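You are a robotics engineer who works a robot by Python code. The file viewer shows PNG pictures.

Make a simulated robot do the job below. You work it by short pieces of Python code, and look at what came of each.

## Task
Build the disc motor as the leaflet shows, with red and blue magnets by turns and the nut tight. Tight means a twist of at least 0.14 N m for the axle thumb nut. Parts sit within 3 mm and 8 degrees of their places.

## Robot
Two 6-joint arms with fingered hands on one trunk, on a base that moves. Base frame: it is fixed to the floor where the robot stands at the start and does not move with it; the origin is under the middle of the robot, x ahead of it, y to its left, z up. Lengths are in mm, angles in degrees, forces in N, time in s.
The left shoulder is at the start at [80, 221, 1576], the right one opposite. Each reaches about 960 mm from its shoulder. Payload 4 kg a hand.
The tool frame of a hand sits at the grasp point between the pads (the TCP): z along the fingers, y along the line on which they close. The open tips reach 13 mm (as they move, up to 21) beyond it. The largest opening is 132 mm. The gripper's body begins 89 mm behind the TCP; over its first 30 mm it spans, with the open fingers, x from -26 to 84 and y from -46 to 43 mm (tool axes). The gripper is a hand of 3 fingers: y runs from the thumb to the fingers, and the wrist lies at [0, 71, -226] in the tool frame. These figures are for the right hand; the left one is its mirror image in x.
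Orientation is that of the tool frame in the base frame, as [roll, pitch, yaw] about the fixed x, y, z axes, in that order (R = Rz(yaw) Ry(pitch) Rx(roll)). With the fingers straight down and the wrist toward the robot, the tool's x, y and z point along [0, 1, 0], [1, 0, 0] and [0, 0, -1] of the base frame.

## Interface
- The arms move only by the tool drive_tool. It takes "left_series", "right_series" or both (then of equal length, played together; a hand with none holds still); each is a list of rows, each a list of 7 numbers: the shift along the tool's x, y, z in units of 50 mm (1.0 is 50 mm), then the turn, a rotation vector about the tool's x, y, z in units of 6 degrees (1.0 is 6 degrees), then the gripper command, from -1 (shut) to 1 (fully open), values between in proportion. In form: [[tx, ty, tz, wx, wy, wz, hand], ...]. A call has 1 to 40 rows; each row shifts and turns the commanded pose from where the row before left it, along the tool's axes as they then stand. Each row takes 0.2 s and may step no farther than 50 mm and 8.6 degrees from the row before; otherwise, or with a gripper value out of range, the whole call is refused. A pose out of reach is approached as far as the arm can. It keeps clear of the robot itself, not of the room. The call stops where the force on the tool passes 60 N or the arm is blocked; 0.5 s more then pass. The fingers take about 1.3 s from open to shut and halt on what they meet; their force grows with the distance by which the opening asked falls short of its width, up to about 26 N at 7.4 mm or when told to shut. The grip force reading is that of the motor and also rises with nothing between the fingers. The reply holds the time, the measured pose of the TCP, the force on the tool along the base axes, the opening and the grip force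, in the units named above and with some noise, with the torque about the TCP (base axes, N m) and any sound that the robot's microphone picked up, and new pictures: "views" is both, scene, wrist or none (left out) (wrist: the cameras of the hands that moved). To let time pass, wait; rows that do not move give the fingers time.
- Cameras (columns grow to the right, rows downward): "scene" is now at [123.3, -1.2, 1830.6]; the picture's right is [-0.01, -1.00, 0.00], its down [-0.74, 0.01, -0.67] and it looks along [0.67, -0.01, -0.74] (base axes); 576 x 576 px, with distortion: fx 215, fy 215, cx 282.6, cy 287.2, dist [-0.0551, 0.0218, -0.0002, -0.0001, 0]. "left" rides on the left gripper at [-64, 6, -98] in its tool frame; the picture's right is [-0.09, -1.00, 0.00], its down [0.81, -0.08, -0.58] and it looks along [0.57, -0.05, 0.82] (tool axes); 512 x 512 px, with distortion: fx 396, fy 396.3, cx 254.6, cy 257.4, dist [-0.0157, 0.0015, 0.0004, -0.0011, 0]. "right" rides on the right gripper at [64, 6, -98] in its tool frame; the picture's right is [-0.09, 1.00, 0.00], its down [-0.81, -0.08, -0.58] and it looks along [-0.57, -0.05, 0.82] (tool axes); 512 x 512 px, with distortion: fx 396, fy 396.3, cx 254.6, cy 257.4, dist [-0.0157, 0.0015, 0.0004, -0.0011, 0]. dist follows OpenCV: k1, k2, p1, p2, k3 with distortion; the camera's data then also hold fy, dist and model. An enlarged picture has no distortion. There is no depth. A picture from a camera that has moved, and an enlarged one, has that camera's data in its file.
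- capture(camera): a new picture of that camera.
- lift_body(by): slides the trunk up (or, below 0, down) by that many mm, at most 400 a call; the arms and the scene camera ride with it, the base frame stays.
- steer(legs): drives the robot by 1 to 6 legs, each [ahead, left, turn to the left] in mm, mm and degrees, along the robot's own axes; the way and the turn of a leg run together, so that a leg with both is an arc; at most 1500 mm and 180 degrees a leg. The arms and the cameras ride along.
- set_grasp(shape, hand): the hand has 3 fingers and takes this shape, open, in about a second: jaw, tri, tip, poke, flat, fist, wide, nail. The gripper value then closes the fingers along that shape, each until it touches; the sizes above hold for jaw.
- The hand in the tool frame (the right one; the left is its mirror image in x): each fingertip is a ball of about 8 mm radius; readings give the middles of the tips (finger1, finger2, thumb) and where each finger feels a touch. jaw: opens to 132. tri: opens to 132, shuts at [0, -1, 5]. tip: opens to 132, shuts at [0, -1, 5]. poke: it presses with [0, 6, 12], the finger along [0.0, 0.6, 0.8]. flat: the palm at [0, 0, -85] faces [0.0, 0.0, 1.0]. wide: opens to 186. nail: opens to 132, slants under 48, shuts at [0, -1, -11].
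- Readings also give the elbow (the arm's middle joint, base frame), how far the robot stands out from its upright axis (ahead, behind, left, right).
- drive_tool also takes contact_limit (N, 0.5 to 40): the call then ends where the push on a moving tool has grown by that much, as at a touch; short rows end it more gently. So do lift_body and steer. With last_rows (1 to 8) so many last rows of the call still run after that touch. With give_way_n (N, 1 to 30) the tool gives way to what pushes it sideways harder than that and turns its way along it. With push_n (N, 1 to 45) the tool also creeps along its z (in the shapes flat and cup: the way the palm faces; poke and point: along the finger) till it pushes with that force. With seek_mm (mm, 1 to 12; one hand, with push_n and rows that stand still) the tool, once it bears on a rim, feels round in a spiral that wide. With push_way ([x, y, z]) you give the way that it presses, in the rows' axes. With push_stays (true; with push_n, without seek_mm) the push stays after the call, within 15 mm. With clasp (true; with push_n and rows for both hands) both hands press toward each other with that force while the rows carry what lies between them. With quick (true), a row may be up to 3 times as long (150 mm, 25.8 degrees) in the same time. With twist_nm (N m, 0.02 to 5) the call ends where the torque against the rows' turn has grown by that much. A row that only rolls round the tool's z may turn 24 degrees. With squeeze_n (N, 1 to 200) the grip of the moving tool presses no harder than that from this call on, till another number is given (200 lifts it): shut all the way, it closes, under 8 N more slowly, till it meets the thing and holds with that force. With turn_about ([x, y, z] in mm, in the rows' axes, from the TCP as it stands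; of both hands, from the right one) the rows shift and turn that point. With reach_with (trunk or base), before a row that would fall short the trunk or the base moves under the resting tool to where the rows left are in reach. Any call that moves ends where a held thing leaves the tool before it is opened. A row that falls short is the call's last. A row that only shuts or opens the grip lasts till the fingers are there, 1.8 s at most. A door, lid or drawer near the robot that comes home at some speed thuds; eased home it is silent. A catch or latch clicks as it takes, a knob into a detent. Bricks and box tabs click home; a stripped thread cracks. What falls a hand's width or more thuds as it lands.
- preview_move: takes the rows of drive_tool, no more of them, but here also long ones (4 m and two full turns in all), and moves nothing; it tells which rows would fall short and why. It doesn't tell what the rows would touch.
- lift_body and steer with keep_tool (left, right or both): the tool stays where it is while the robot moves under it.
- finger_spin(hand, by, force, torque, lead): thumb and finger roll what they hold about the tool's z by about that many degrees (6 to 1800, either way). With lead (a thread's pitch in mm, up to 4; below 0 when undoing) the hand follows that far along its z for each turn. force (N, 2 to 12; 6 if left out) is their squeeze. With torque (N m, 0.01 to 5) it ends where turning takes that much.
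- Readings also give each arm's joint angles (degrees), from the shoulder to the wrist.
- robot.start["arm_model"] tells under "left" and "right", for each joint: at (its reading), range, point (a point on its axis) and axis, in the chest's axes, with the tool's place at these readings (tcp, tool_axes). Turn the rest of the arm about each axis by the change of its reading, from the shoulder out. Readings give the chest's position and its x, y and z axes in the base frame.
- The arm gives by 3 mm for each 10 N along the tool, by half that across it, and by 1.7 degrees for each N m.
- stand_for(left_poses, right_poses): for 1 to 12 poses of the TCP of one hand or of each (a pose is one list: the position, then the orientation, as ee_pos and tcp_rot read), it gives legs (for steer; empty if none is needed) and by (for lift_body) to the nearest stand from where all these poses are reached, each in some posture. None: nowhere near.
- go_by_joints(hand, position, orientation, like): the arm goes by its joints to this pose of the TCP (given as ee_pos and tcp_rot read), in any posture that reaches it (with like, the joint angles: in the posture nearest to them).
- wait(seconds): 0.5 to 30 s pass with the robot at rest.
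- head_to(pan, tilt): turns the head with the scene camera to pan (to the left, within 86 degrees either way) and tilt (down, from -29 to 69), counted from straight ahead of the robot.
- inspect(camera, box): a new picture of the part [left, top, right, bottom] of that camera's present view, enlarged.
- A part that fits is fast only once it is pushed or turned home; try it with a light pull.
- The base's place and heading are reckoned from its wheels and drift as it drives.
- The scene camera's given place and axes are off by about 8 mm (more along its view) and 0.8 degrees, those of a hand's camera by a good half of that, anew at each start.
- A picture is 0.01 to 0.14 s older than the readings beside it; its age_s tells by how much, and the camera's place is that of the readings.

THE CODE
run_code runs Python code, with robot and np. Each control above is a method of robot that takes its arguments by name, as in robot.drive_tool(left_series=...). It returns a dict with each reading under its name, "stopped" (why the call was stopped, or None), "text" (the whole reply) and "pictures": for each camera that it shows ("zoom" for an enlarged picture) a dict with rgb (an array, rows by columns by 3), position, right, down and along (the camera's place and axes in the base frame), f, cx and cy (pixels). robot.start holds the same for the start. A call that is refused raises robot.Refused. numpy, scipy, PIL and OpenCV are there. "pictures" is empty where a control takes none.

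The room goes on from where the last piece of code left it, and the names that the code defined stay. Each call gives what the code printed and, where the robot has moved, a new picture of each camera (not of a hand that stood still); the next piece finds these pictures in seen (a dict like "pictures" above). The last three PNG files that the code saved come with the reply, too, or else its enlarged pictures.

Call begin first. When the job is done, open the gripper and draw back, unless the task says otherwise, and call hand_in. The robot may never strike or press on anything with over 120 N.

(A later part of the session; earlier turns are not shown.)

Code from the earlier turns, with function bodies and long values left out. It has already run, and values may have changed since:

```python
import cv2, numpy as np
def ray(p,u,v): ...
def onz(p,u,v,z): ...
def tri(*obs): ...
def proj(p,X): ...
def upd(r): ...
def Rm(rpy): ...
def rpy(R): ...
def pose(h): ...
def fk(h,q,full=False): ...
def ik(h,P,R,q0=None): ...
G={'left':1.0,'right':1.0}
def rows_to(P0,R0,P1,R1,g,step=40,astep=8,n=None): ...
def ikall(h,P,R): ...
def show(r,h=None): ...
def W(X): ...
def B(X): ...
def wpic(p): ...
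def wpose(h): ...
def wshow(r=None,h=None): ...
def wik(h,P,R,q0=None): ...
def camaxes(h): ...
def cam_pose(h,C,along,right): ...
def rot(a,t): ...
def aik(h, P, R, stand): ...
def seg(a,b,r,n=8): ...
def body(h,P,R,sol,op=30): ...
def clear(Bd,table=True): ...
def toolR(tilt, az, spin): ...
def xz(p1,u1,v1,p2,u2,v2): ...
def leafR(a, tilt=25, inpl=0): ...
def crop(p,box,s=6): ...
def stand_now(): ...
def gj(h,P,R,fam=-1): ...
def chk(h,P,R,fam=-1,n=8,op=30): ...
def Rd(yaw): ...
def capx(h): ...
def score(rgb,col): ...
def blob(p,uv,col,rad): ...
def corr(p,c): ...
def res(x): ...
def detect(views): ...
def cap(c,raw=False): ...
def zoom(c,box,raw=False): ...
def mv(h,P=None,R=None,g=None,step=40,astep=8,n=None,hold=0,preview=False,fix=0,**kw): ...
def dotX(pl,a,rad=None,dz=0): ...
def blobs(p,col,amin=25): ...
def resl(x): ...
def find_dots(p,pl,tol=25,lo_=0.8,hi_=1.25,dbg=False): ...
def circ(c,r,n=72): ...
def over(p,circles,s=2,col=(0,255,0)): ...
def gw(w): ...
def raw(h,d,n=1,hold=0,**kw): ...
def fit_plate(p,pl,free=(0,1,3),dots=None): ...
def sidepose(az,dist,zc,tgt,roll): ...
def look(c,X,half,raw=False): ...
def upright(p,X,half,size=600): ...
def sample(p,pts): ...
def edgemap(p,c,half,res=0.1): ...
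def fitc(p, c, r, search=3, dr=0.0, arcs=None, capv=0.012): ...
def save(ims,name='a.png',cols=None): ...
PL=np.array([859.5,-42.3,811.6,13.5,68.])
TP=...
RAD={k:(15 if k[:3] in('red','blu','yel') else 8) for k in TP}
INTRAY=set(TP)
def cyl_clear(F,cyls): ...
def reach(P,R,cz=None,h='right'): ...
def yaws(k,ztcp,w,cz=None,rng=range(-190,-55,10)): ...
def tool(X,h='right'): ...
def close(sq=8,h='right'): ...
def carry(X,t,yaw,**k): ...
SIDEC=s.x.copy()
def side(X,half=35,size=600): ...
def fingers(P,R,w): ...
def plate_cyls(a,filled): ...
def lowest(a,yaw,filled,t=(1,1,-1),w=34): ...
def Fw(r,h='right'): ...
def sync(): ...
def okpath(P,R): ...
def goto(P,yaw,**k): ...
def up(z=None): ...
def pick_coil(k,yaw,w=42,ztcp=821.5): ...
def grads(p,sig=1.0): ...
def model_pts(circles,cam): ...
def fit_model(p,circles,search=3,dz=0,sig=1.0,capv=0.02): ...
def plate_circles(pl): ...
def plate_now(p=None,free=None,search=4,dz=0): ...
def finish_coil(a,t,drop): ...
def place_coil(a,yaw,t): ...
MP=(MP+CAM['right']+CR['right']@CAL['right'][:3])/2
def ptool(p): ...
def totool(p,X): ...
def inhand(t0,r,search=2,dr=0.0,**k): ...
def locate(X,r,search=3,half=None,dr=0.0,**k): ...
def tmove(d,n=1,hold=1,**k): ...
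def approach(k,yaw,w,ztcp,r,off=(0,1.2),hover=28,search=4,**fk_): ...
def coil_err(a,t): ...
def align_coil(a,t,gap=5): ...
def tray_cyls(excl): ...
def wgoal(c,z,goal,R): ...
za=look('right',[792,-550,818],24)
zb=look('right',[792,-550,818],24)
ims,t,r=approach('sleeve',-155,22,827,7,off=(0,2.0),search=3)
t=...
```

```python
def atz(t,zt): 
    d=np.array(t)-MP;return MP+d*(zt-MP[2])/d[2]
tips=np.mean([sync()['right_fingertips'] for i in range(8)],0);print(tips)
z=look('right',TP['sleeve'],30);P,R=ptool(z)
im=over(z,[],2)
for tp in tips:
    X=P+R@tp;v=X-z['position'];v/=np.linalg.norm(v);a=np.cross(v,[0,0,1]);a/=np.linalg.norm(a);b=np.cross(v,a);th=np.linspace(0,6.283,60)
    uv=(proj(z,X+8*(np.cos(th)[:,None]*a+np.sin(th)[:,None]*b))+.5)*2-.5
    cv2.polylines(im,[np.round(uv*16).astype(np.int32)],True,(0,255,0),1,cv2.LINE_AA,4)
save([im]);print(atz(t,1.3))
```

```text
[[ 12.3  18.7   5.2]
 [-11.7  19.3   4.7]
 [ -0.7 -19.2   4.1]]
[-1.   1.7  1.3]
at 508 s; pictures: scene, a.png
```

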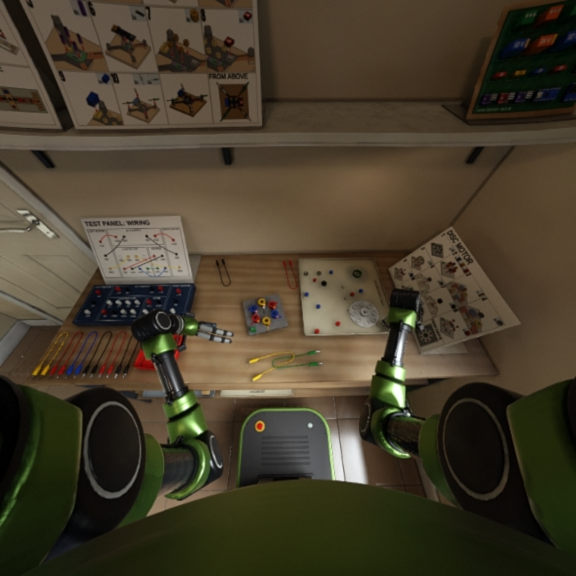

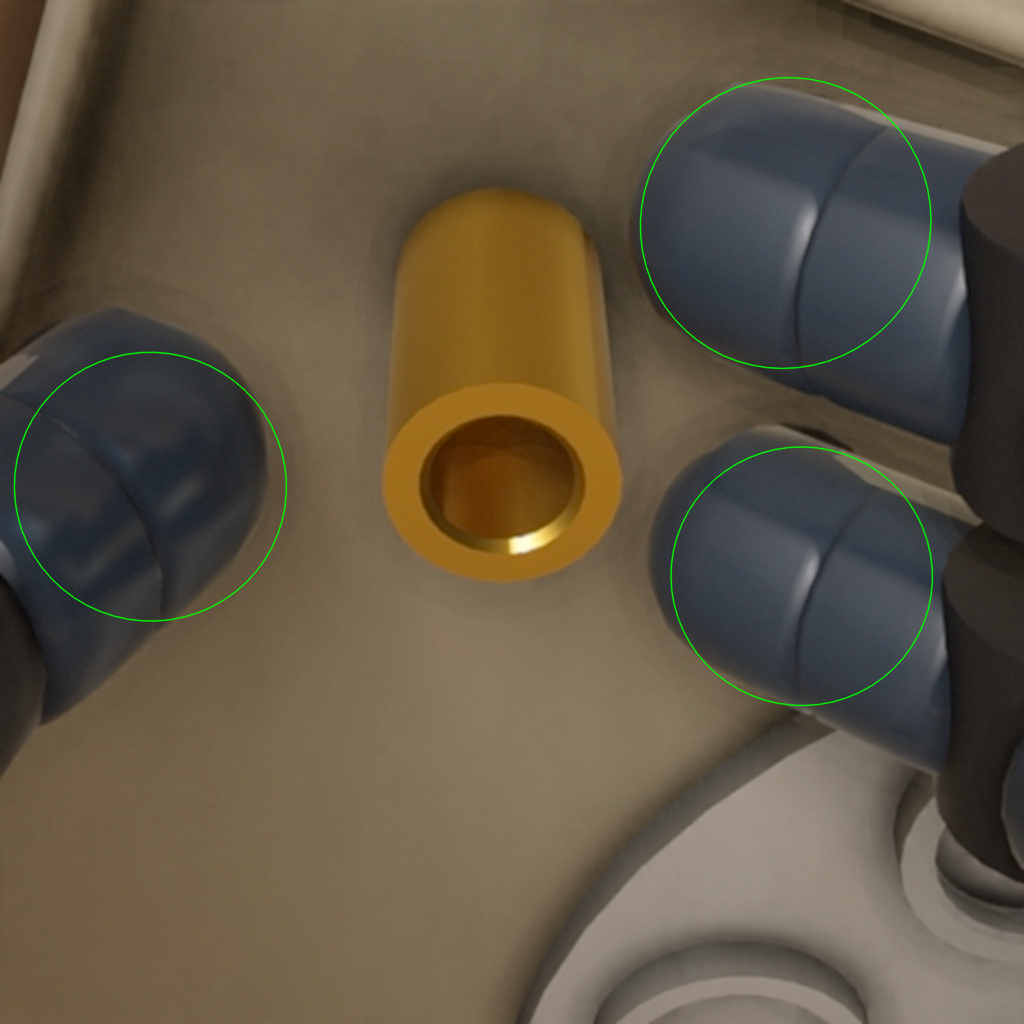

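```python
tmove([-1.0,0,0.8],hold=3)
c,rr,sc,z=locate(TP['sleeve'],7,2.6);t=atz(totool(z,c),0.5);print(t)
if abs(t[0])>0.5:
    tmove([t[0]*0.8,0,0],hold=3);c,rr,sc,z=locate(TP['sleeve'],7,2.6);t=atz(totool(z,c),0.5);print(t)
r=close(5)
raw('right',[0,0,10],n=4);raw('right',[0,0,30],n=3,hold=2)
t,rr,sc,z,c=inhand(t,7,4,dr=0.3);print(t,rr,sc)
z=look('right',c-[0,0,10],24);save([over(z,[(c,rr),(c-[0,0,25],rr)],2)])
```

```text
[-0.2  1.6  0.5]
closed w 2.7 f 3.6 tips [[12.1, 10.2, 5.4], [-11.4, 8.7, 5.9], [0.6, -9.9, 3.9]] touch [[5.9, 6.2, 4.6], [-6.5, 4.4, 4.4], [-0.3, -3.1, 4.5]] F [ 1.  -0.7  0. ]
[-0.5  1.9  0.5] 6.947832673966997 0.9993804236274381
at 513 s; pictures: scene, right, a.png
```

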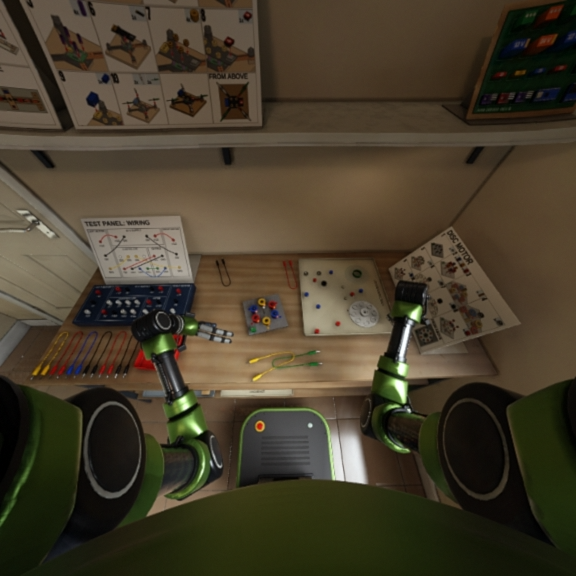

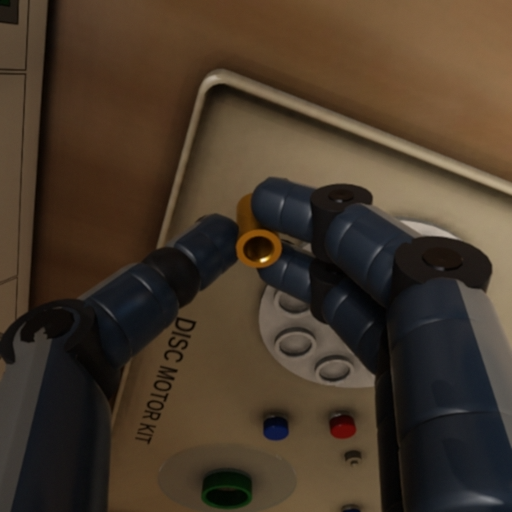

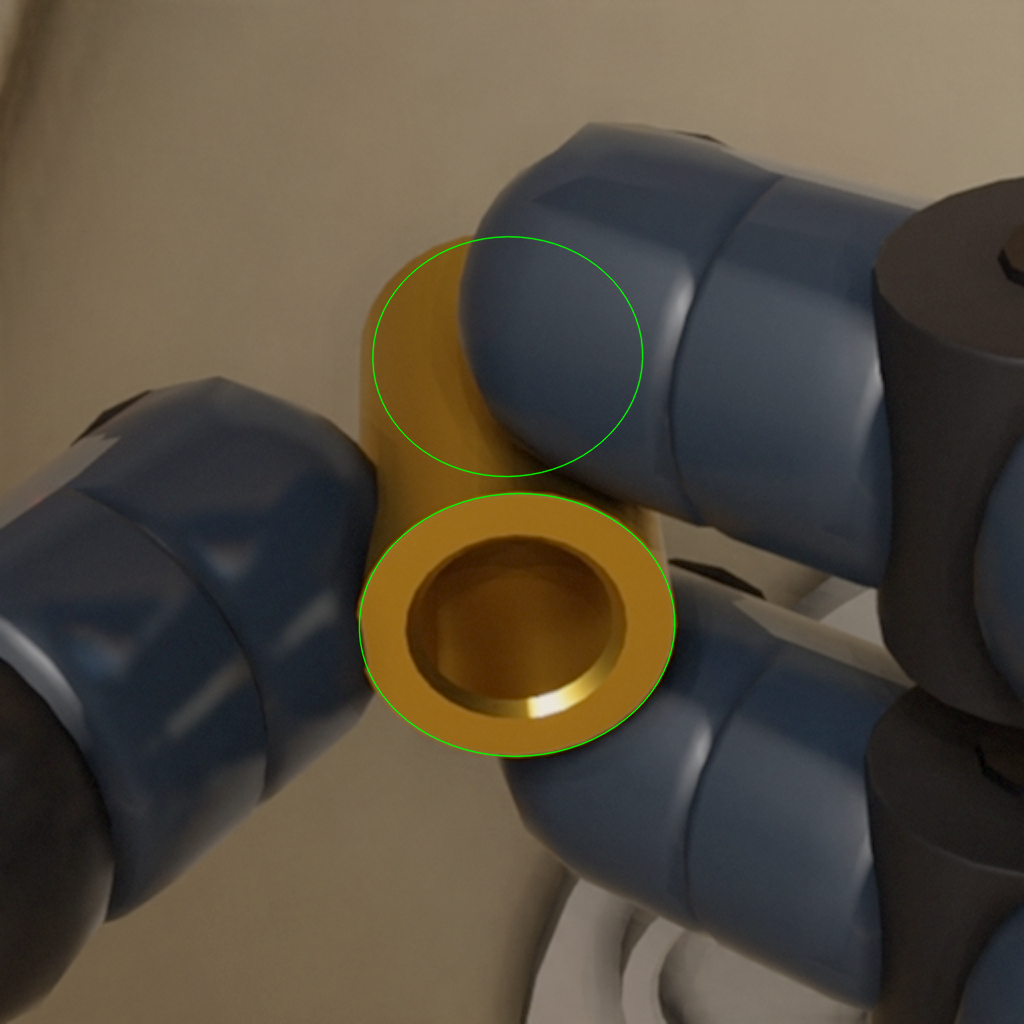

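```python
INTRAY.discard('sleeve');TS=t.copy();TB=TS+[0.3,-0.6,25]
goto([830,-480,900],-135,step=20)
AX=dotX(PL,0,0,61.3)
R=Rd(-138);goto(AX+[0,0,25]-R@TB,-138,step=25)
mv('right',AX+[0,0,10]-R@TB,R,step=6,hold=3)
def side_fix():
    global SIDEC
    p=side([*PL[:2],828],75,700);d,sc,med=fit_model(p,plate_circles(PL),3,2);return d,sc,med,p
def axle_err(tb):
    q,s1,s0=plate_now(search=3,dz=2);P,R=ptool(lastp);return P+R@tb-dotX(q,0,0,61.3),q,s1-s0
e,q,s_=axle_err(TB);print(e,q,s_,inhand(TS,7)[0])
sv=side(AX+[0,0,5],24,700);z=look('right',AX,30)
P,R=ptool(z)
save([over(sv,[(AX,2.9),(AX+e,7)],1),over(z,[(dotX(q,0,0,61.3),2.9),(dotX(q,0,0,0),4),(P+R@TB,7)],1)])
```

```text
[ 1.4 -0.3  9.1] [858.6 -42.8 810.3  13.5  68. ] 0.4 [-0.5  2.   0.5]
at 521 s; pictures: scene, right, a.png
```

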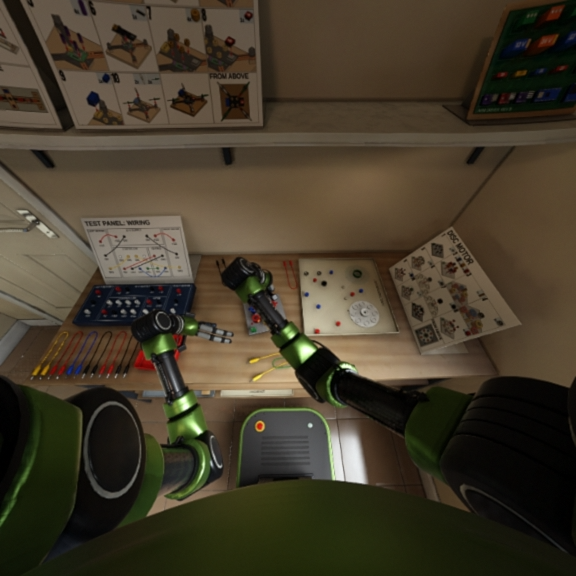

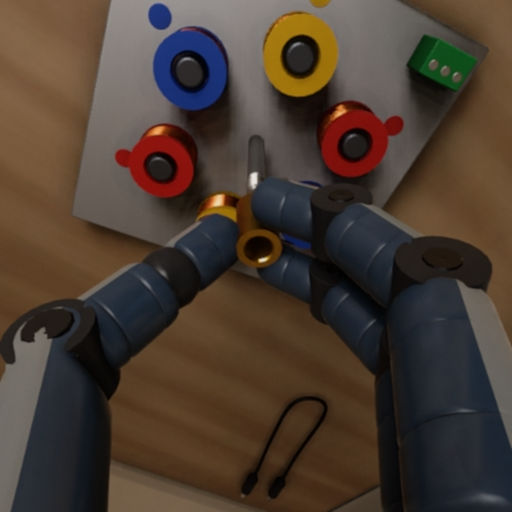

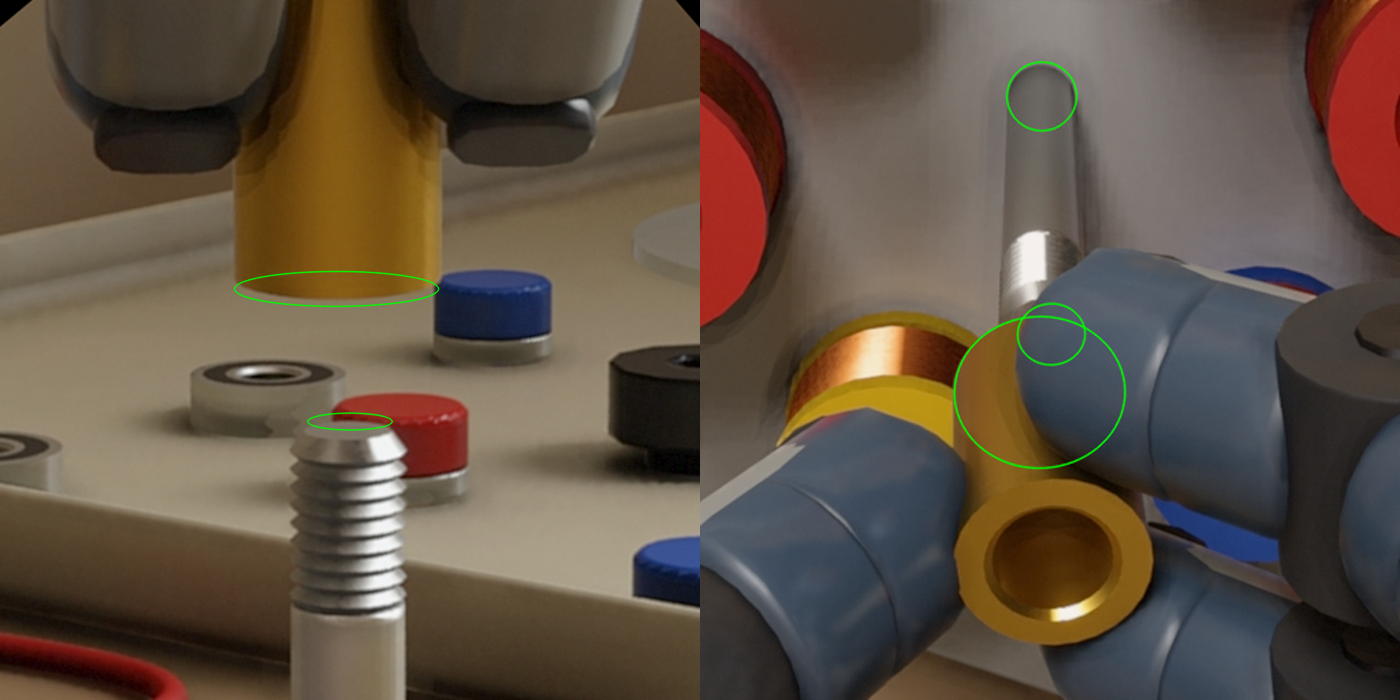

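```python
def align_axle(tb,gap=3,tol=0.5,dz0=0):
    for i in range(6):
        e,q,s_=axle_err(tb);print(' err',e,round(s_,2));assert s_>0.1
        if np.hypot(e[0],e[1])<tol and abs(e[2]-gap)<1.6: break
        raw('right',[-e[0],-e[1],(gap-e[2]) if abs(e[2]-gap)>1.2 else 0],n=max(1,int(abs(gap-e[2])/4)),hold=3)
    return e
e=align_axle(TB,2.5)
sv=side(AX+[0,0,3],24,512)['rgb']
r=raw('right',[0,0,-13],n=10,contact_limit=2.5);print(r['stopped']);r=raw('right',[0,0,0],n=4);print(Fw(r),axle_err(TB)[0],inhand(TS,7)[0])
save([sv,side(AX+[0,0,3],24,512)['rgb']])
```

```text
err [ 1.4 -0.3  8.8] 0.4
 err [ 0.5 -1.2  2. ] 0.39
 err [-0.3  0.6  2. ] 0.42
 err [-0.5 -0.7  3.3] 0.39
 err [-0.4  0.9  2.1] 0.4
 err [-0.7 -0.3  2.8] 0.41
None
[ 0.7 -0.3 -0.1] [ -0.4   0.3 -10. ] [-0.5  2.2  0.5]
at 530 s; pictures: scene, right, a.png
```

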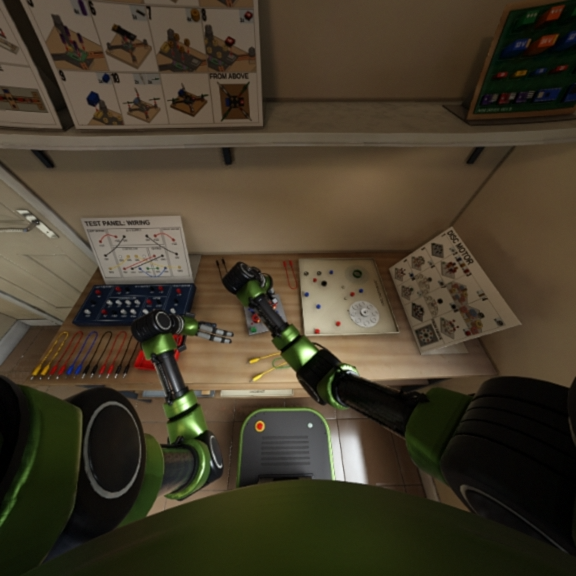

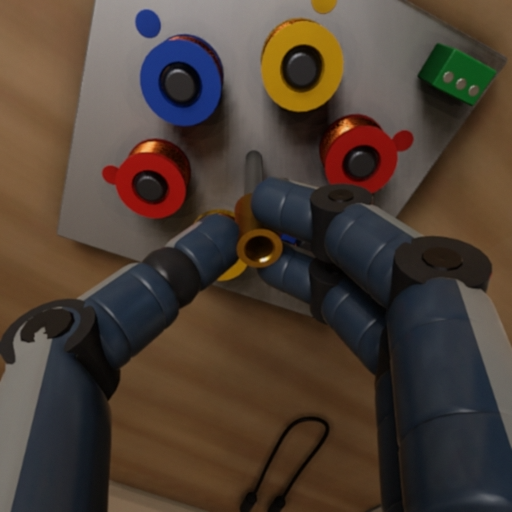

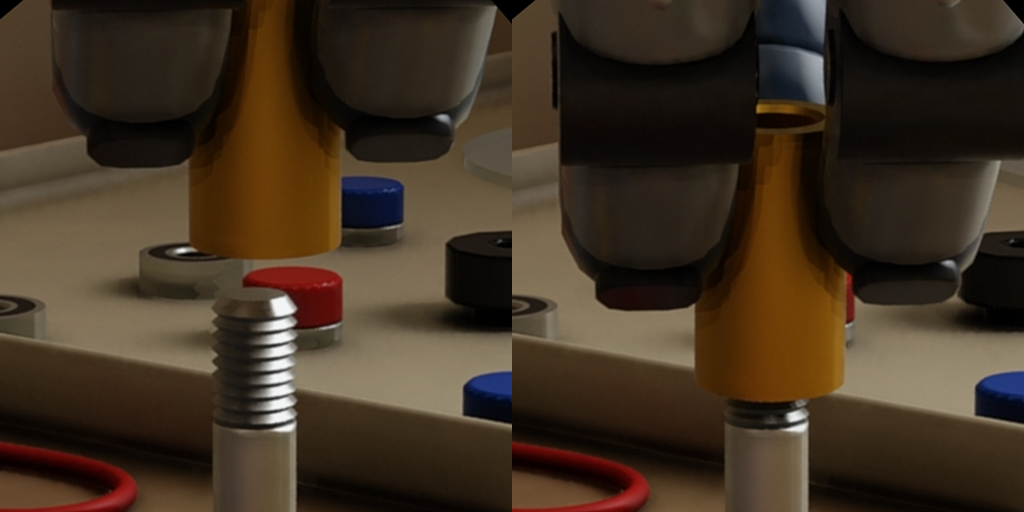

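```python
r=raw('right',[0,0,-40],n=14,contact_limit=4.5);print(r['stopped']);r=raw('right',[0,0,0],n=3);print(Fw(r));wshow(r,'right')
mv('right',g=gw(24),n=1,hold=4)
raw('right',[0,0,50],n=6);raw('right',[0,0,20],n=2,hold=1)
sv=side(dotX(PL,0,0,30),42,700)
save([over(sv,[(dotX(PL,0,0,25),7)],1)])
```

```text
None
[ 1.1 -0.8  0.5]
stopped=None t=534.1
 right P [860.  -43.2 845.4] rpy [-180.     0.2 -138. ] F [ 1.4 -0.3  0.3] M [0.03, -0.03, 0.0] w 3.1 gf 3.7 q [-41, 26, 0, 76, -40, -98, -99]
at 539 s; pictures: scene, right, a.png
```

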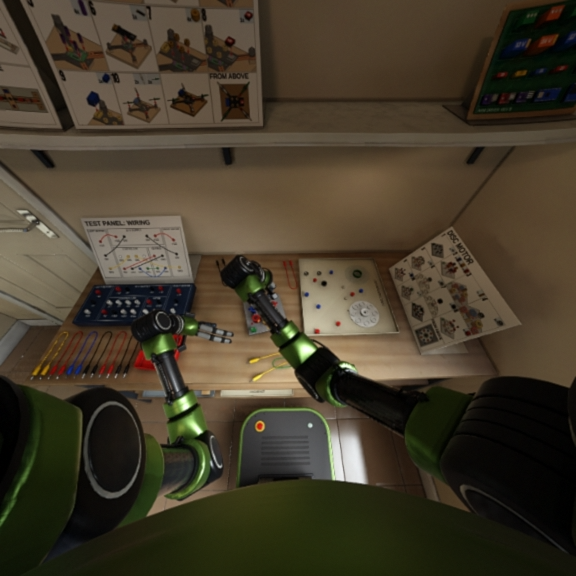

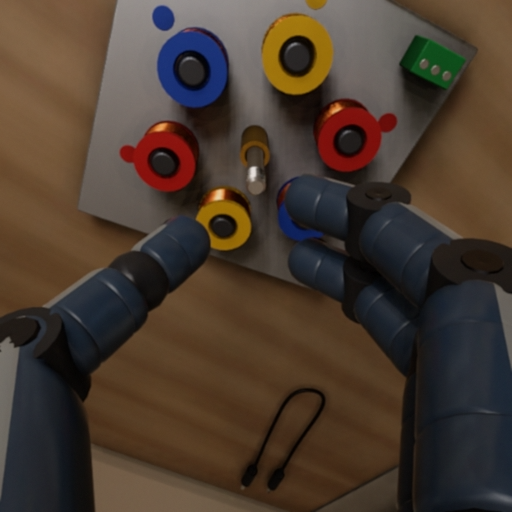

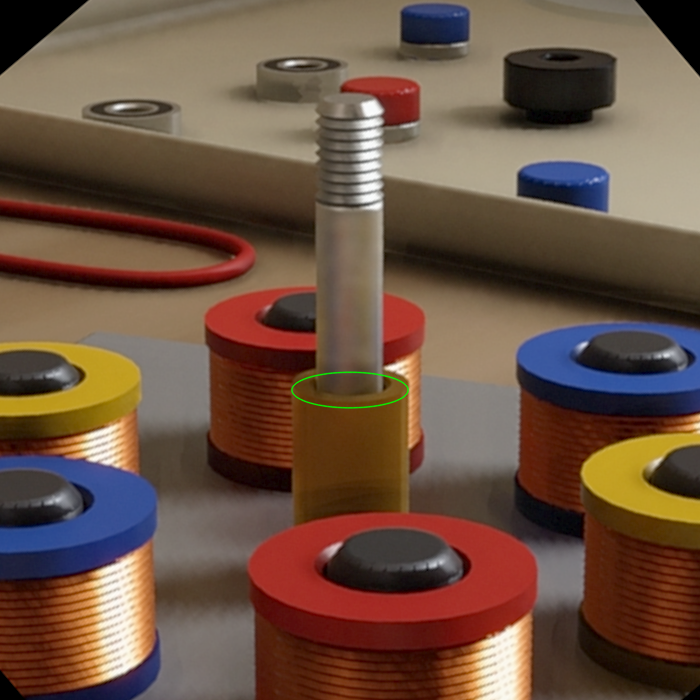

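```python
goto([850,-90,915],-75)
r=upd(robot.set_grasp(shape='nail',hand='right'));G['right']=1
ims=[]
for w in(32,16):
    r=mv('right',g=gw(w),n=1,hold=4);print(r['right_grip_width'],r['right_fingertips'])
    P,R=wpose('right');sv=side(P+[0,0,10],45,700)
    im=over(sv,[],1)
    for y in range(-30,31,10):
        for zt in(-10,0):
            uv=proj(sv,P+R@[0,y,zt])[0];cv2.circle(im,(int(uv[0]),int(uv[1])),2,(0,255,0),-1)
    ims.append(im)
save(ims)
```

```text
32.1 [[11.5, 24.5, -10.7], [-12.5, 23.6, -10.5], [-0.5, -25.8, -10.9]]
15.1 [[11.8, 15.5, -11.0], [-12.6, 15.8, -10.6], [-0.3, -16.6, -10.6]]
at 547 s; pictures: scene, right, a.png
```

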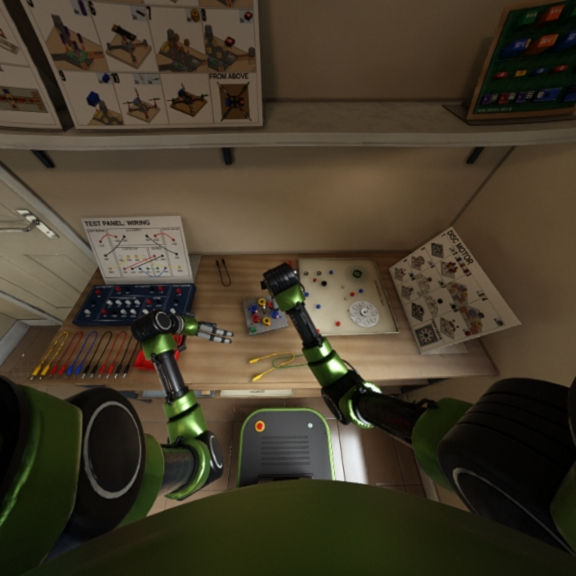

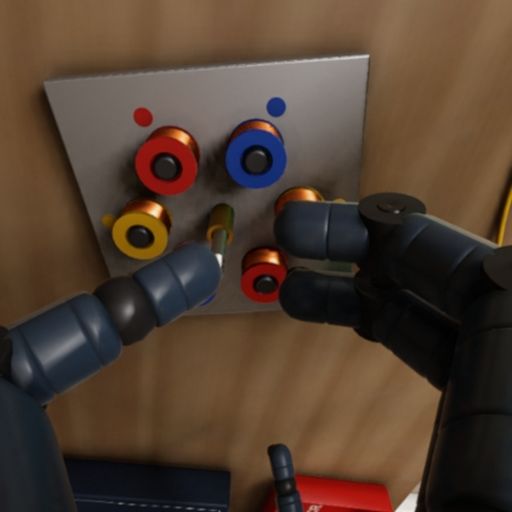

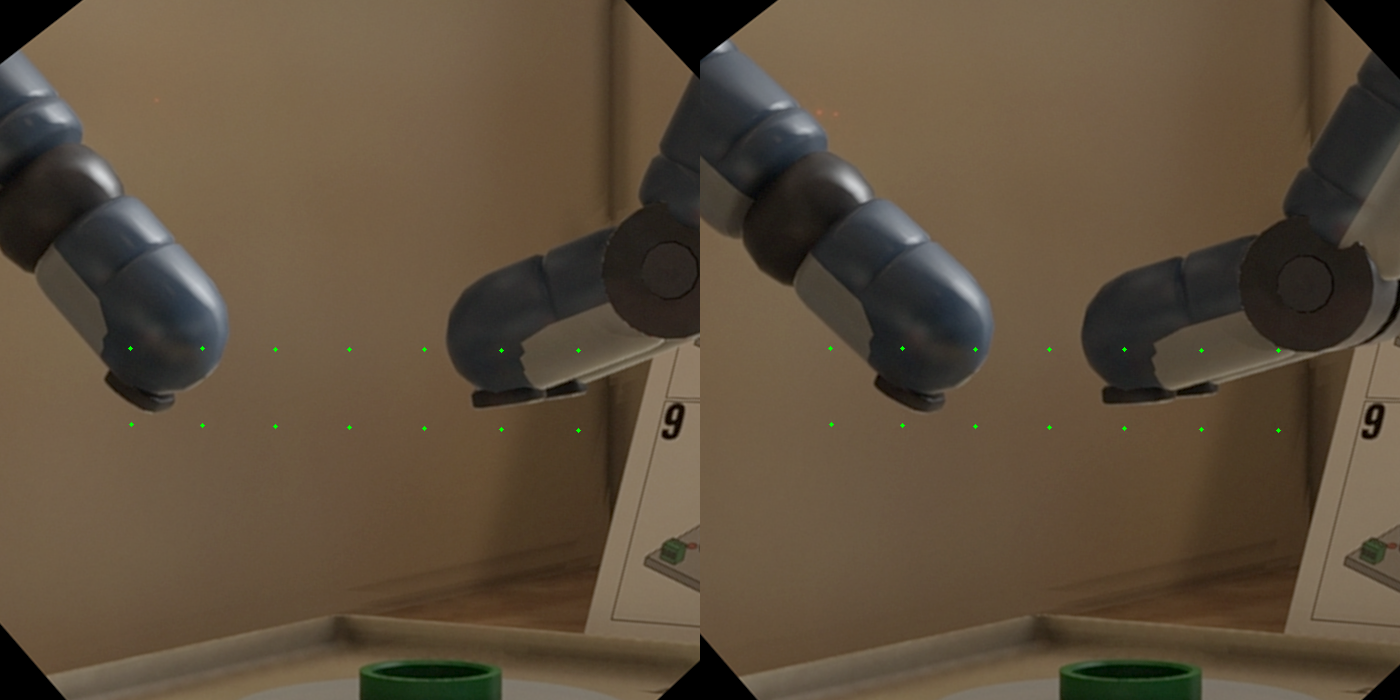

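```python
SHAPE='nail'
def fingers(P,R,w):
    y=w/2+8;o=[]
    for x,s in((12,1),(-12,1),(0,-1)):
        if SHAPE=='nail': v=([x,y,-11],[x,y+25,-18],[x,y+42,-52]) if s>0 else ([x,-y-1,-11],[x,-y-16,-29],[x,-y-38,-55])
        else: v=([x,y,5],[x,y+21,-8],[x,y+35,-43]) if s>0 else ([x,-y-1,4],[x,-y-14,-15],[x,-y-32,-45])
        pts=[P+R@np.array(a,float) for a in v]
        o+=[seg(pts[0],pts[1],9.5,6),seg(pts[1],pts[2],11,5)]
    return np.vstack(o)
print(yaws('bear2',800.5,32,rng=range(-130,-75,5)))
goto([950,-200,900],-100,g=gw(32))
R=Rd(-92);goto([1066,-233,850],R)
mv('right',[1066,-233,825],R,hold=2)
z=look('right',TP['bear2'],20)
c,rr,sc=fitc(z,TP['bear2'],11,search=4,dr=0.6);print(c,rr,sc,totool(z,c))
print(fitc(z,c,4.5,search=0.6,dr=0.8),fitc(z,c,6,search=0.6,dr=0.8),fitc(z,c,9,search=0.6,dr=0.8))
save([over(z,[(c,rr),(c-[0,0,7],rr)],2)])
```

```text
[(-130, -9.5, 'rim0_0.72', 22), (-125, -9.4, 'rim0_0.70', 28), (-120, -9.5, 'rim0_0.68', 32), (-115, -9.1, 'rim0_0.67', 35), (-110, -6.4, 'rim0_0.67', 37), (-105, -2.7, 'rim0_0.66', 39), (-100, 1.1, 'rim0_0.66', 40), (-95, 5.2, 'rim0_0.66', 41), (-90, 6.7, 'r1', 42)]
[1068.3 -232.5  809. ] 11.022074975621267 0.8078155167747318 [ 0.8 -1.4 17.9]
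(array([1068. , -232.8,  809. ]), 4.079988860203429, 0.9495085406107795) (array([1068.3, -232.5,  809. ]), 6.0410674467408025, 0.9999999990988672) (array([1068.3, -232.5,  809. ]), 9.246150196201214, 0.999999998721044)
at 551 s; pictures: scene, right, a.png
```

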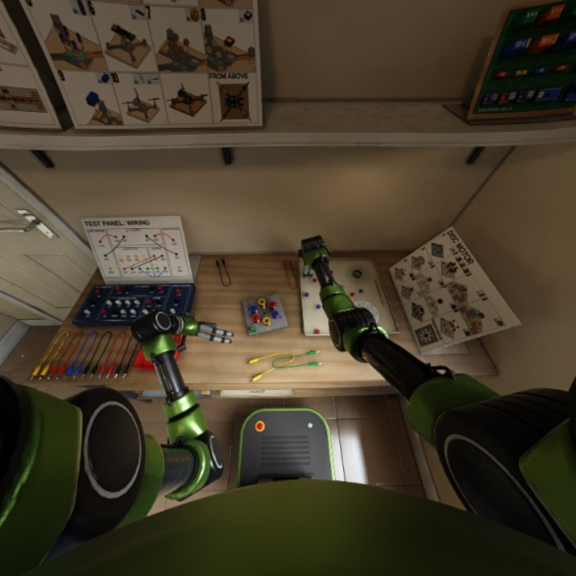

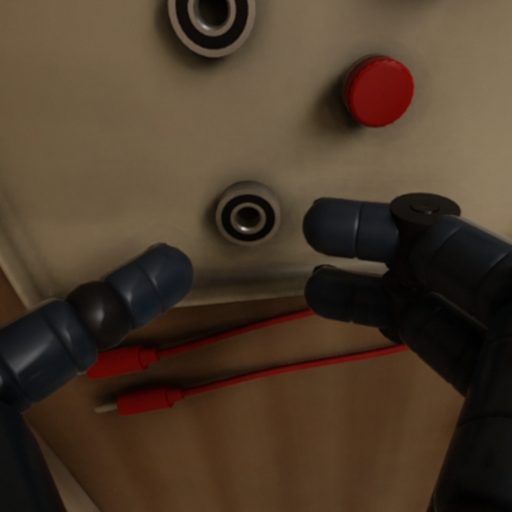

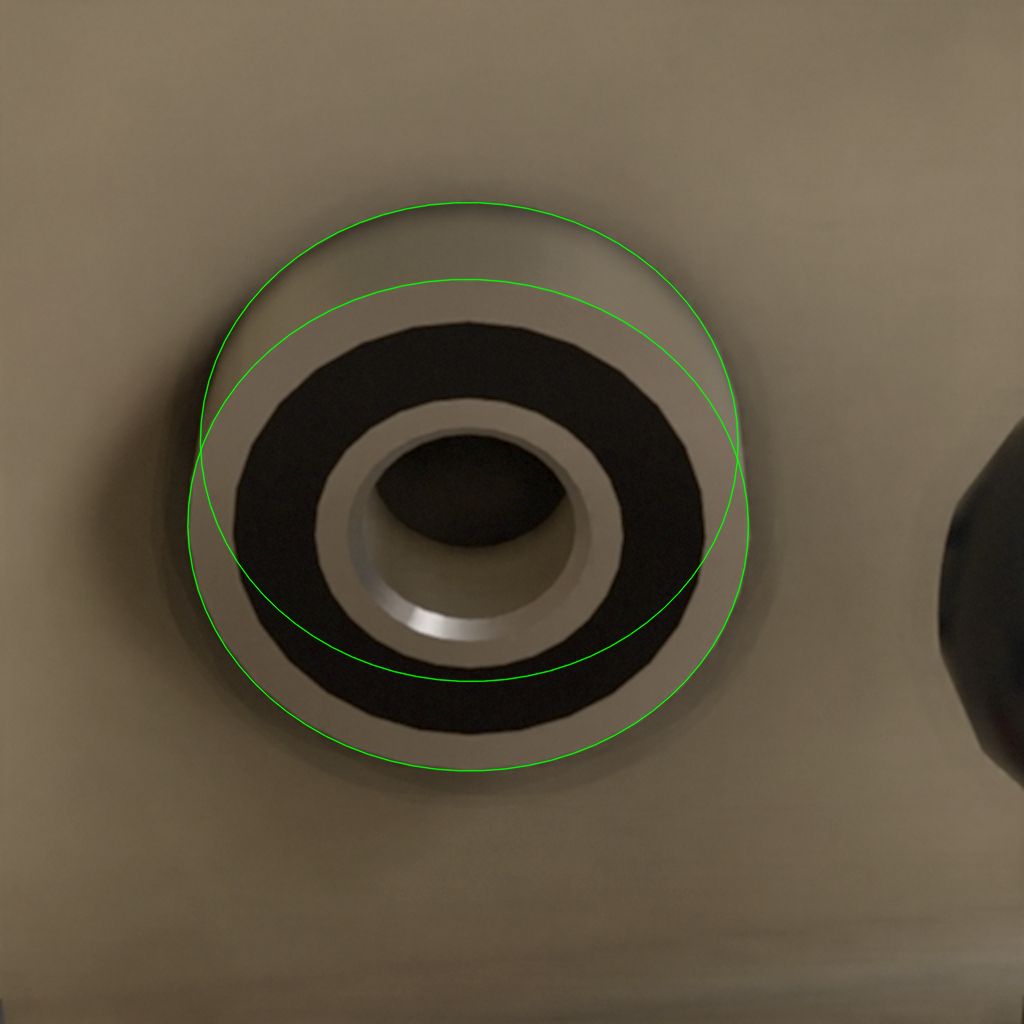

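```python
def loc3(X,r,search=2.6,half=None,dr=0.4,**k):
    z=look('right',X,half or r+9);c,rr,sc=fitc(z,X,r,search=search,dr=dr,**k)
    c=z['position']+(c-z['position'])*r/rr
    return c,totool(z,c),sc,z
def servo(X,r,goal,tol=0.7,n=4,**k):
    for i in range(n):
        c,t,sc,z=loc3(X,r,**k);X=c;d=t-np.array(goal);print('  t',t,round(sc,2));assert sc>0.55
        if np.hypot(d[0],d[1])<tol and abs(d[2])<2 or i==n-1: break
        tmove([d[0],d[1],d[2] if abs(d[2])>1.5 else 0],n=max(1,int(abs(d[2])/5)),hold=3)
    return c,t,z
RB_=9.23
c,t,z=servo(c,RB_,[0,1.8,-4.5])
r=tmove([0,0,8],n=6,hold=0,contact_limit=2.5);print(r['stopped']);wshow(r,'right')
r=tmove([0,0,0],n=4,hold=0,push_n=3);wshow(r,'right');print(r['right_fingertips'],r.get('right_touch'))
c,t,sc,z=loc3(c,RB_);print(t)
```

```text
t [ 0.9 -1.3 17.7] 1.0
  t [-1.3  2.3 -4.4] 1.0
  t [-0.4  0.9 -5.2] 1.0
  t [-0.   1.9 -5.3] 1.0
stopped in row 4 (right hand): the force on the tool changed by as much as was asked; the commanded pose now lies on the row's line, as far along as the tool got
stopped=stopped in row 4 (right hand): the force on the tool changed by as much as was asked; the commanded pose now lies on the row's line, as far along as the tool got t=555.1
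 right P [1072.1 -232.7  802.5] rpy [-179.8    0.2  -92. ] F [-0.3  0.5  1.2] M [-0.02, -0.04, -0.01] w 31.6 gf 0.1 q [-11, 40, 0, 44, -11, -45, -162]
stopped=None t=556.3
 right P [1072.1 -232.3  802.7] rpy [-179.6    0.1  -92. ] F [0.4 0.5 2.3] M [0.01, -0.08, 0.05] w 31.7 gf 0.1 q [-11, 40, 0, 44, -11, -45, -162]
[[11.8, 24.3, -10.9], [-11.8, 23.8, -10.9], [-0.5, -25.4, -11.3]] [None, None, [0.9, -25.1, -1.0]]
[ 0.3  2.3 -6.3]
at 556 s; pictures: scene, right, 888_zoom.png, 891_zoom.png, 895_zoom.png
```

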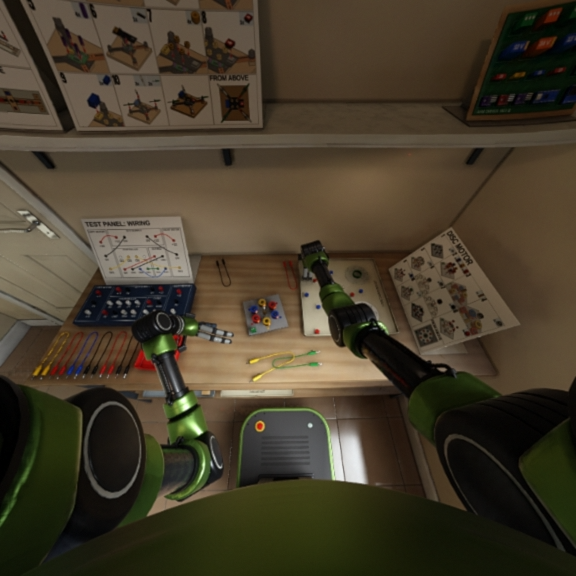

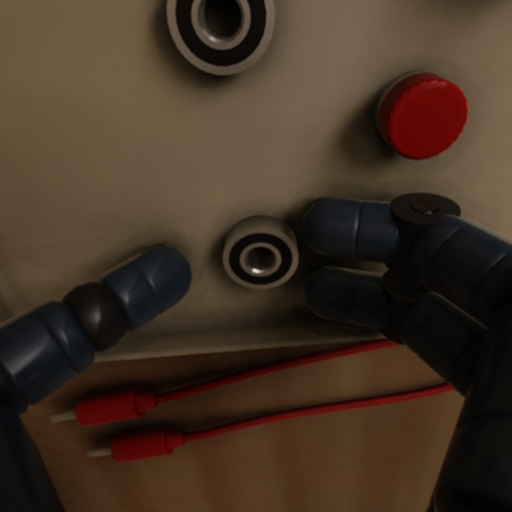

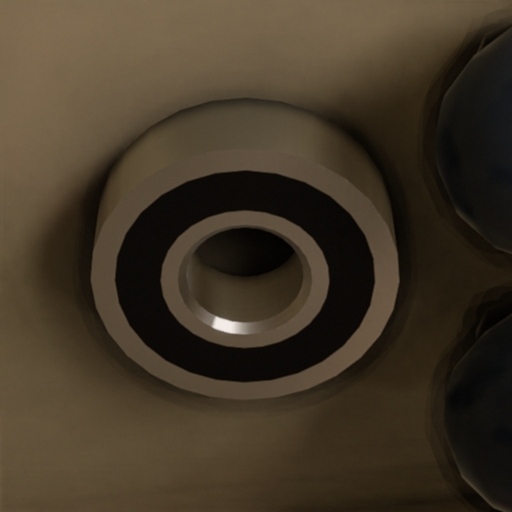

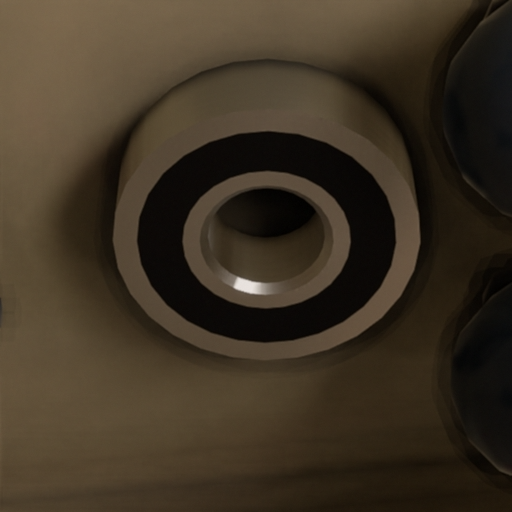

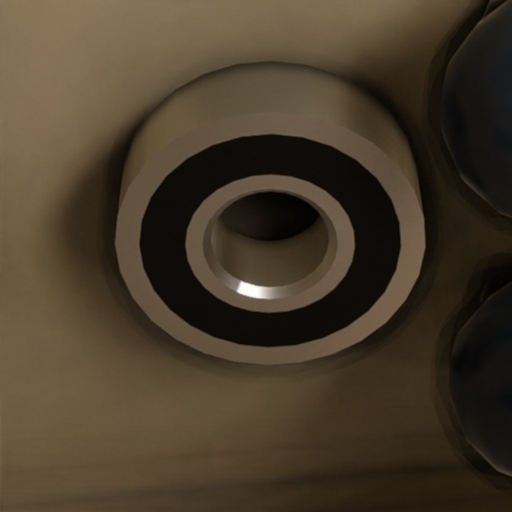

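```python
G['right']=-1
r=tmove([0,0,0],n=1,hold=5,squeeze_n=6,push_n=3);wshow(r,'right');print(r['right_fingertips'],r.get('right_touch'))
c,t,sc,z=loc3(c,RB_,search=4);print(t,sc);ims=[over(z,[(c,RB_),(c-[0,0,7],11)],1)]
r=raw('right',[0,0,8],n=2,hold=1);print(r['stopped'],r['right_grip_width'],r.get('right_touch'))
r=raw('right',[0,0,16],n=2,hold=2);print(r['stopped'],r['right_grip_width'],r['right_finger_force'],r.get('right_touch'))
p=cap('right');P,R=ptool(p);c,t,sc,z=loc3(P+R@t,RB_,search=4);print(t,sc);ims+=[over(z,[(c,RB_),(c-[0,0,7],11)],1)];save(ims)
```

```text
stopped=None t=558.3
 right P [1071.7 -232.8  802.1] rpy [-179.9    0.1  -92. ] F [ 0.1 -0.7  2.4] M [0.01, 0.02, -0.01] w 14.0 gf 5.8 q [-11, 40, 0, 44, -11, -45, -162]
[[12.2, 13.9, -10.6], [-11.6, 14.8, -11.1], [-0.3, -15.6, -12.4]] [[7.1, 8.6, -4.8], [-6.7, 9.0, -4.7], [0.3, -10.0, -8.2]]
[-1.9 -0.8 -5.1] 0.8900331366811218
None 14.0 [[7.7, 8.9, -4.6], [-7.3, 8.8, -4.1], [0.2, -9.8, -8.0]]
None 14.0 6.0 [[6.8, 9.0, -4.1], [-7.3, 9.2, -3.9], [-0.3, -9.5, -7.5]]
[-1.4 -0.9 -5.4] 0.9068482723997692
at 560 s; pictures: scene, right, a.png
```

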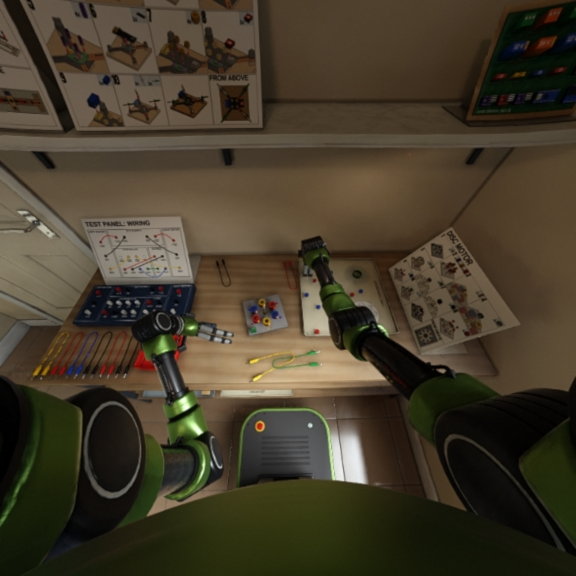

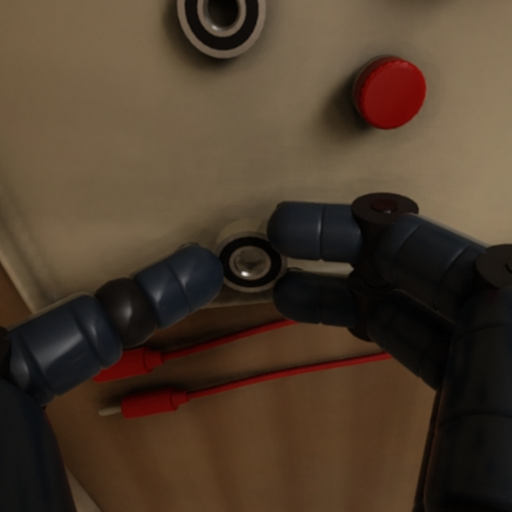

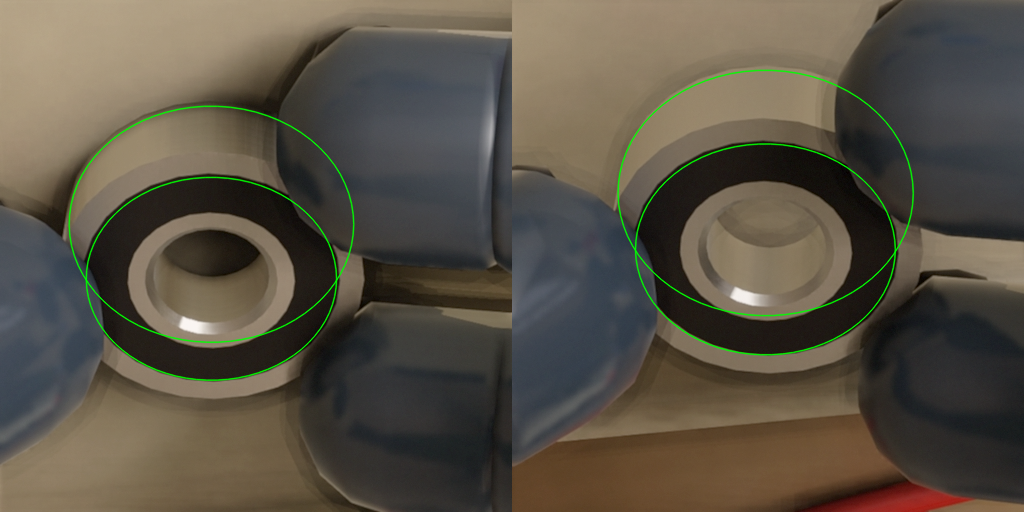

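```python
INTRAY.discard('bear2')
raw('right',[0,0,30],n=3)
goto([980,-180,895],-115,step=20,astep=5)
def bear_t(t,zt=None):
    tt,rr,sc,z,c=inhand(t,6.03,2,dr=0.25);tt=MP+(tt-MP)*6.03/rr
    return (tt if zt is None else atz(tt,zt)),sc,tt
t,sc,tt=bear_t([-1,-0.9,-6.3],-6.3);print(t,sc,tt);TS=t.copy();TB=t+[0,0,7]
R=Rd(-138);goto(AX+[0,0,22]-R@TB,-138,step=20,astep=5)
mv('right',AX+[0,0,9]-R@TB,R,step=6,hold=3)
e,q,s_=axle_err(TB);print(e,q,s_,bear_t(TS,-6.3))
sv=side(AX+[0,0,5],24,700);z=look('right',AX,30);P,R=ptool(z)
save([over(sv,[(AX,2.9),(AX+e,11)],1),over(z,[(dotX(q,0,0,61.3),2.9),(dotX(q,0,0,0),7),(P+R@TB,11)],1)])
```

```text
[ 0.7  2.7 -6.3] 0.30844771962958023 [-5.6  2.4  2.8]
[0.4 1.2 8.7] [861.1 -41.9 811.8  13.5  68. ] 0.43000000000000005 (array([ 3.3,  1.9, -6.3]), 0.4279501662187573, array([ 4.8,  2. , -8.5]))
at 567 s; pictures: scene, right, a.png
```

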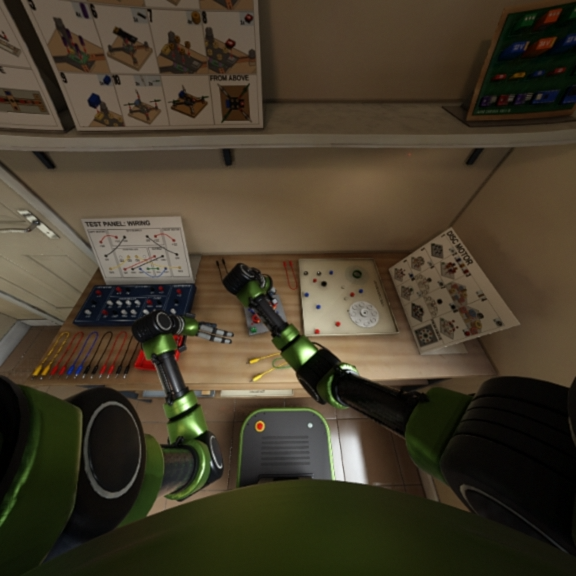

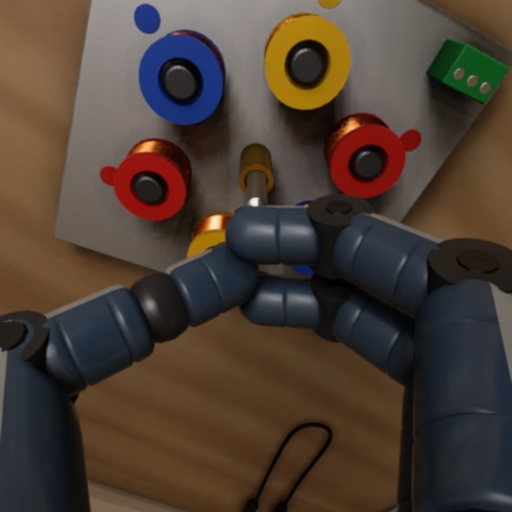

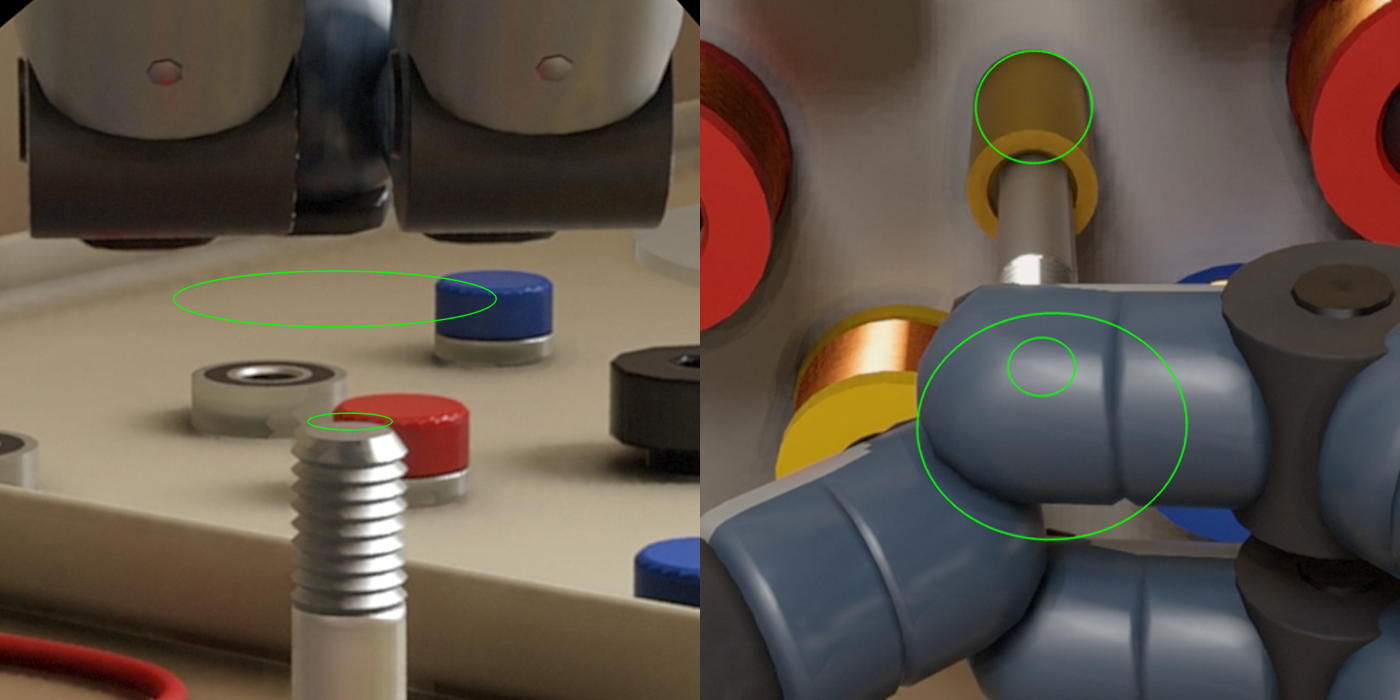

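```python
INTRAY.add('bear2')
mv('right',wpose('right')[0]+[0,0,15],g=gw(44))
goto([1040,-250,870],-100,hold=2)
z=look('right',[1060,-250,809],70);save([over(z,[],2)])
```

```text
at 571 s; pictures: scene, right, a.png
```

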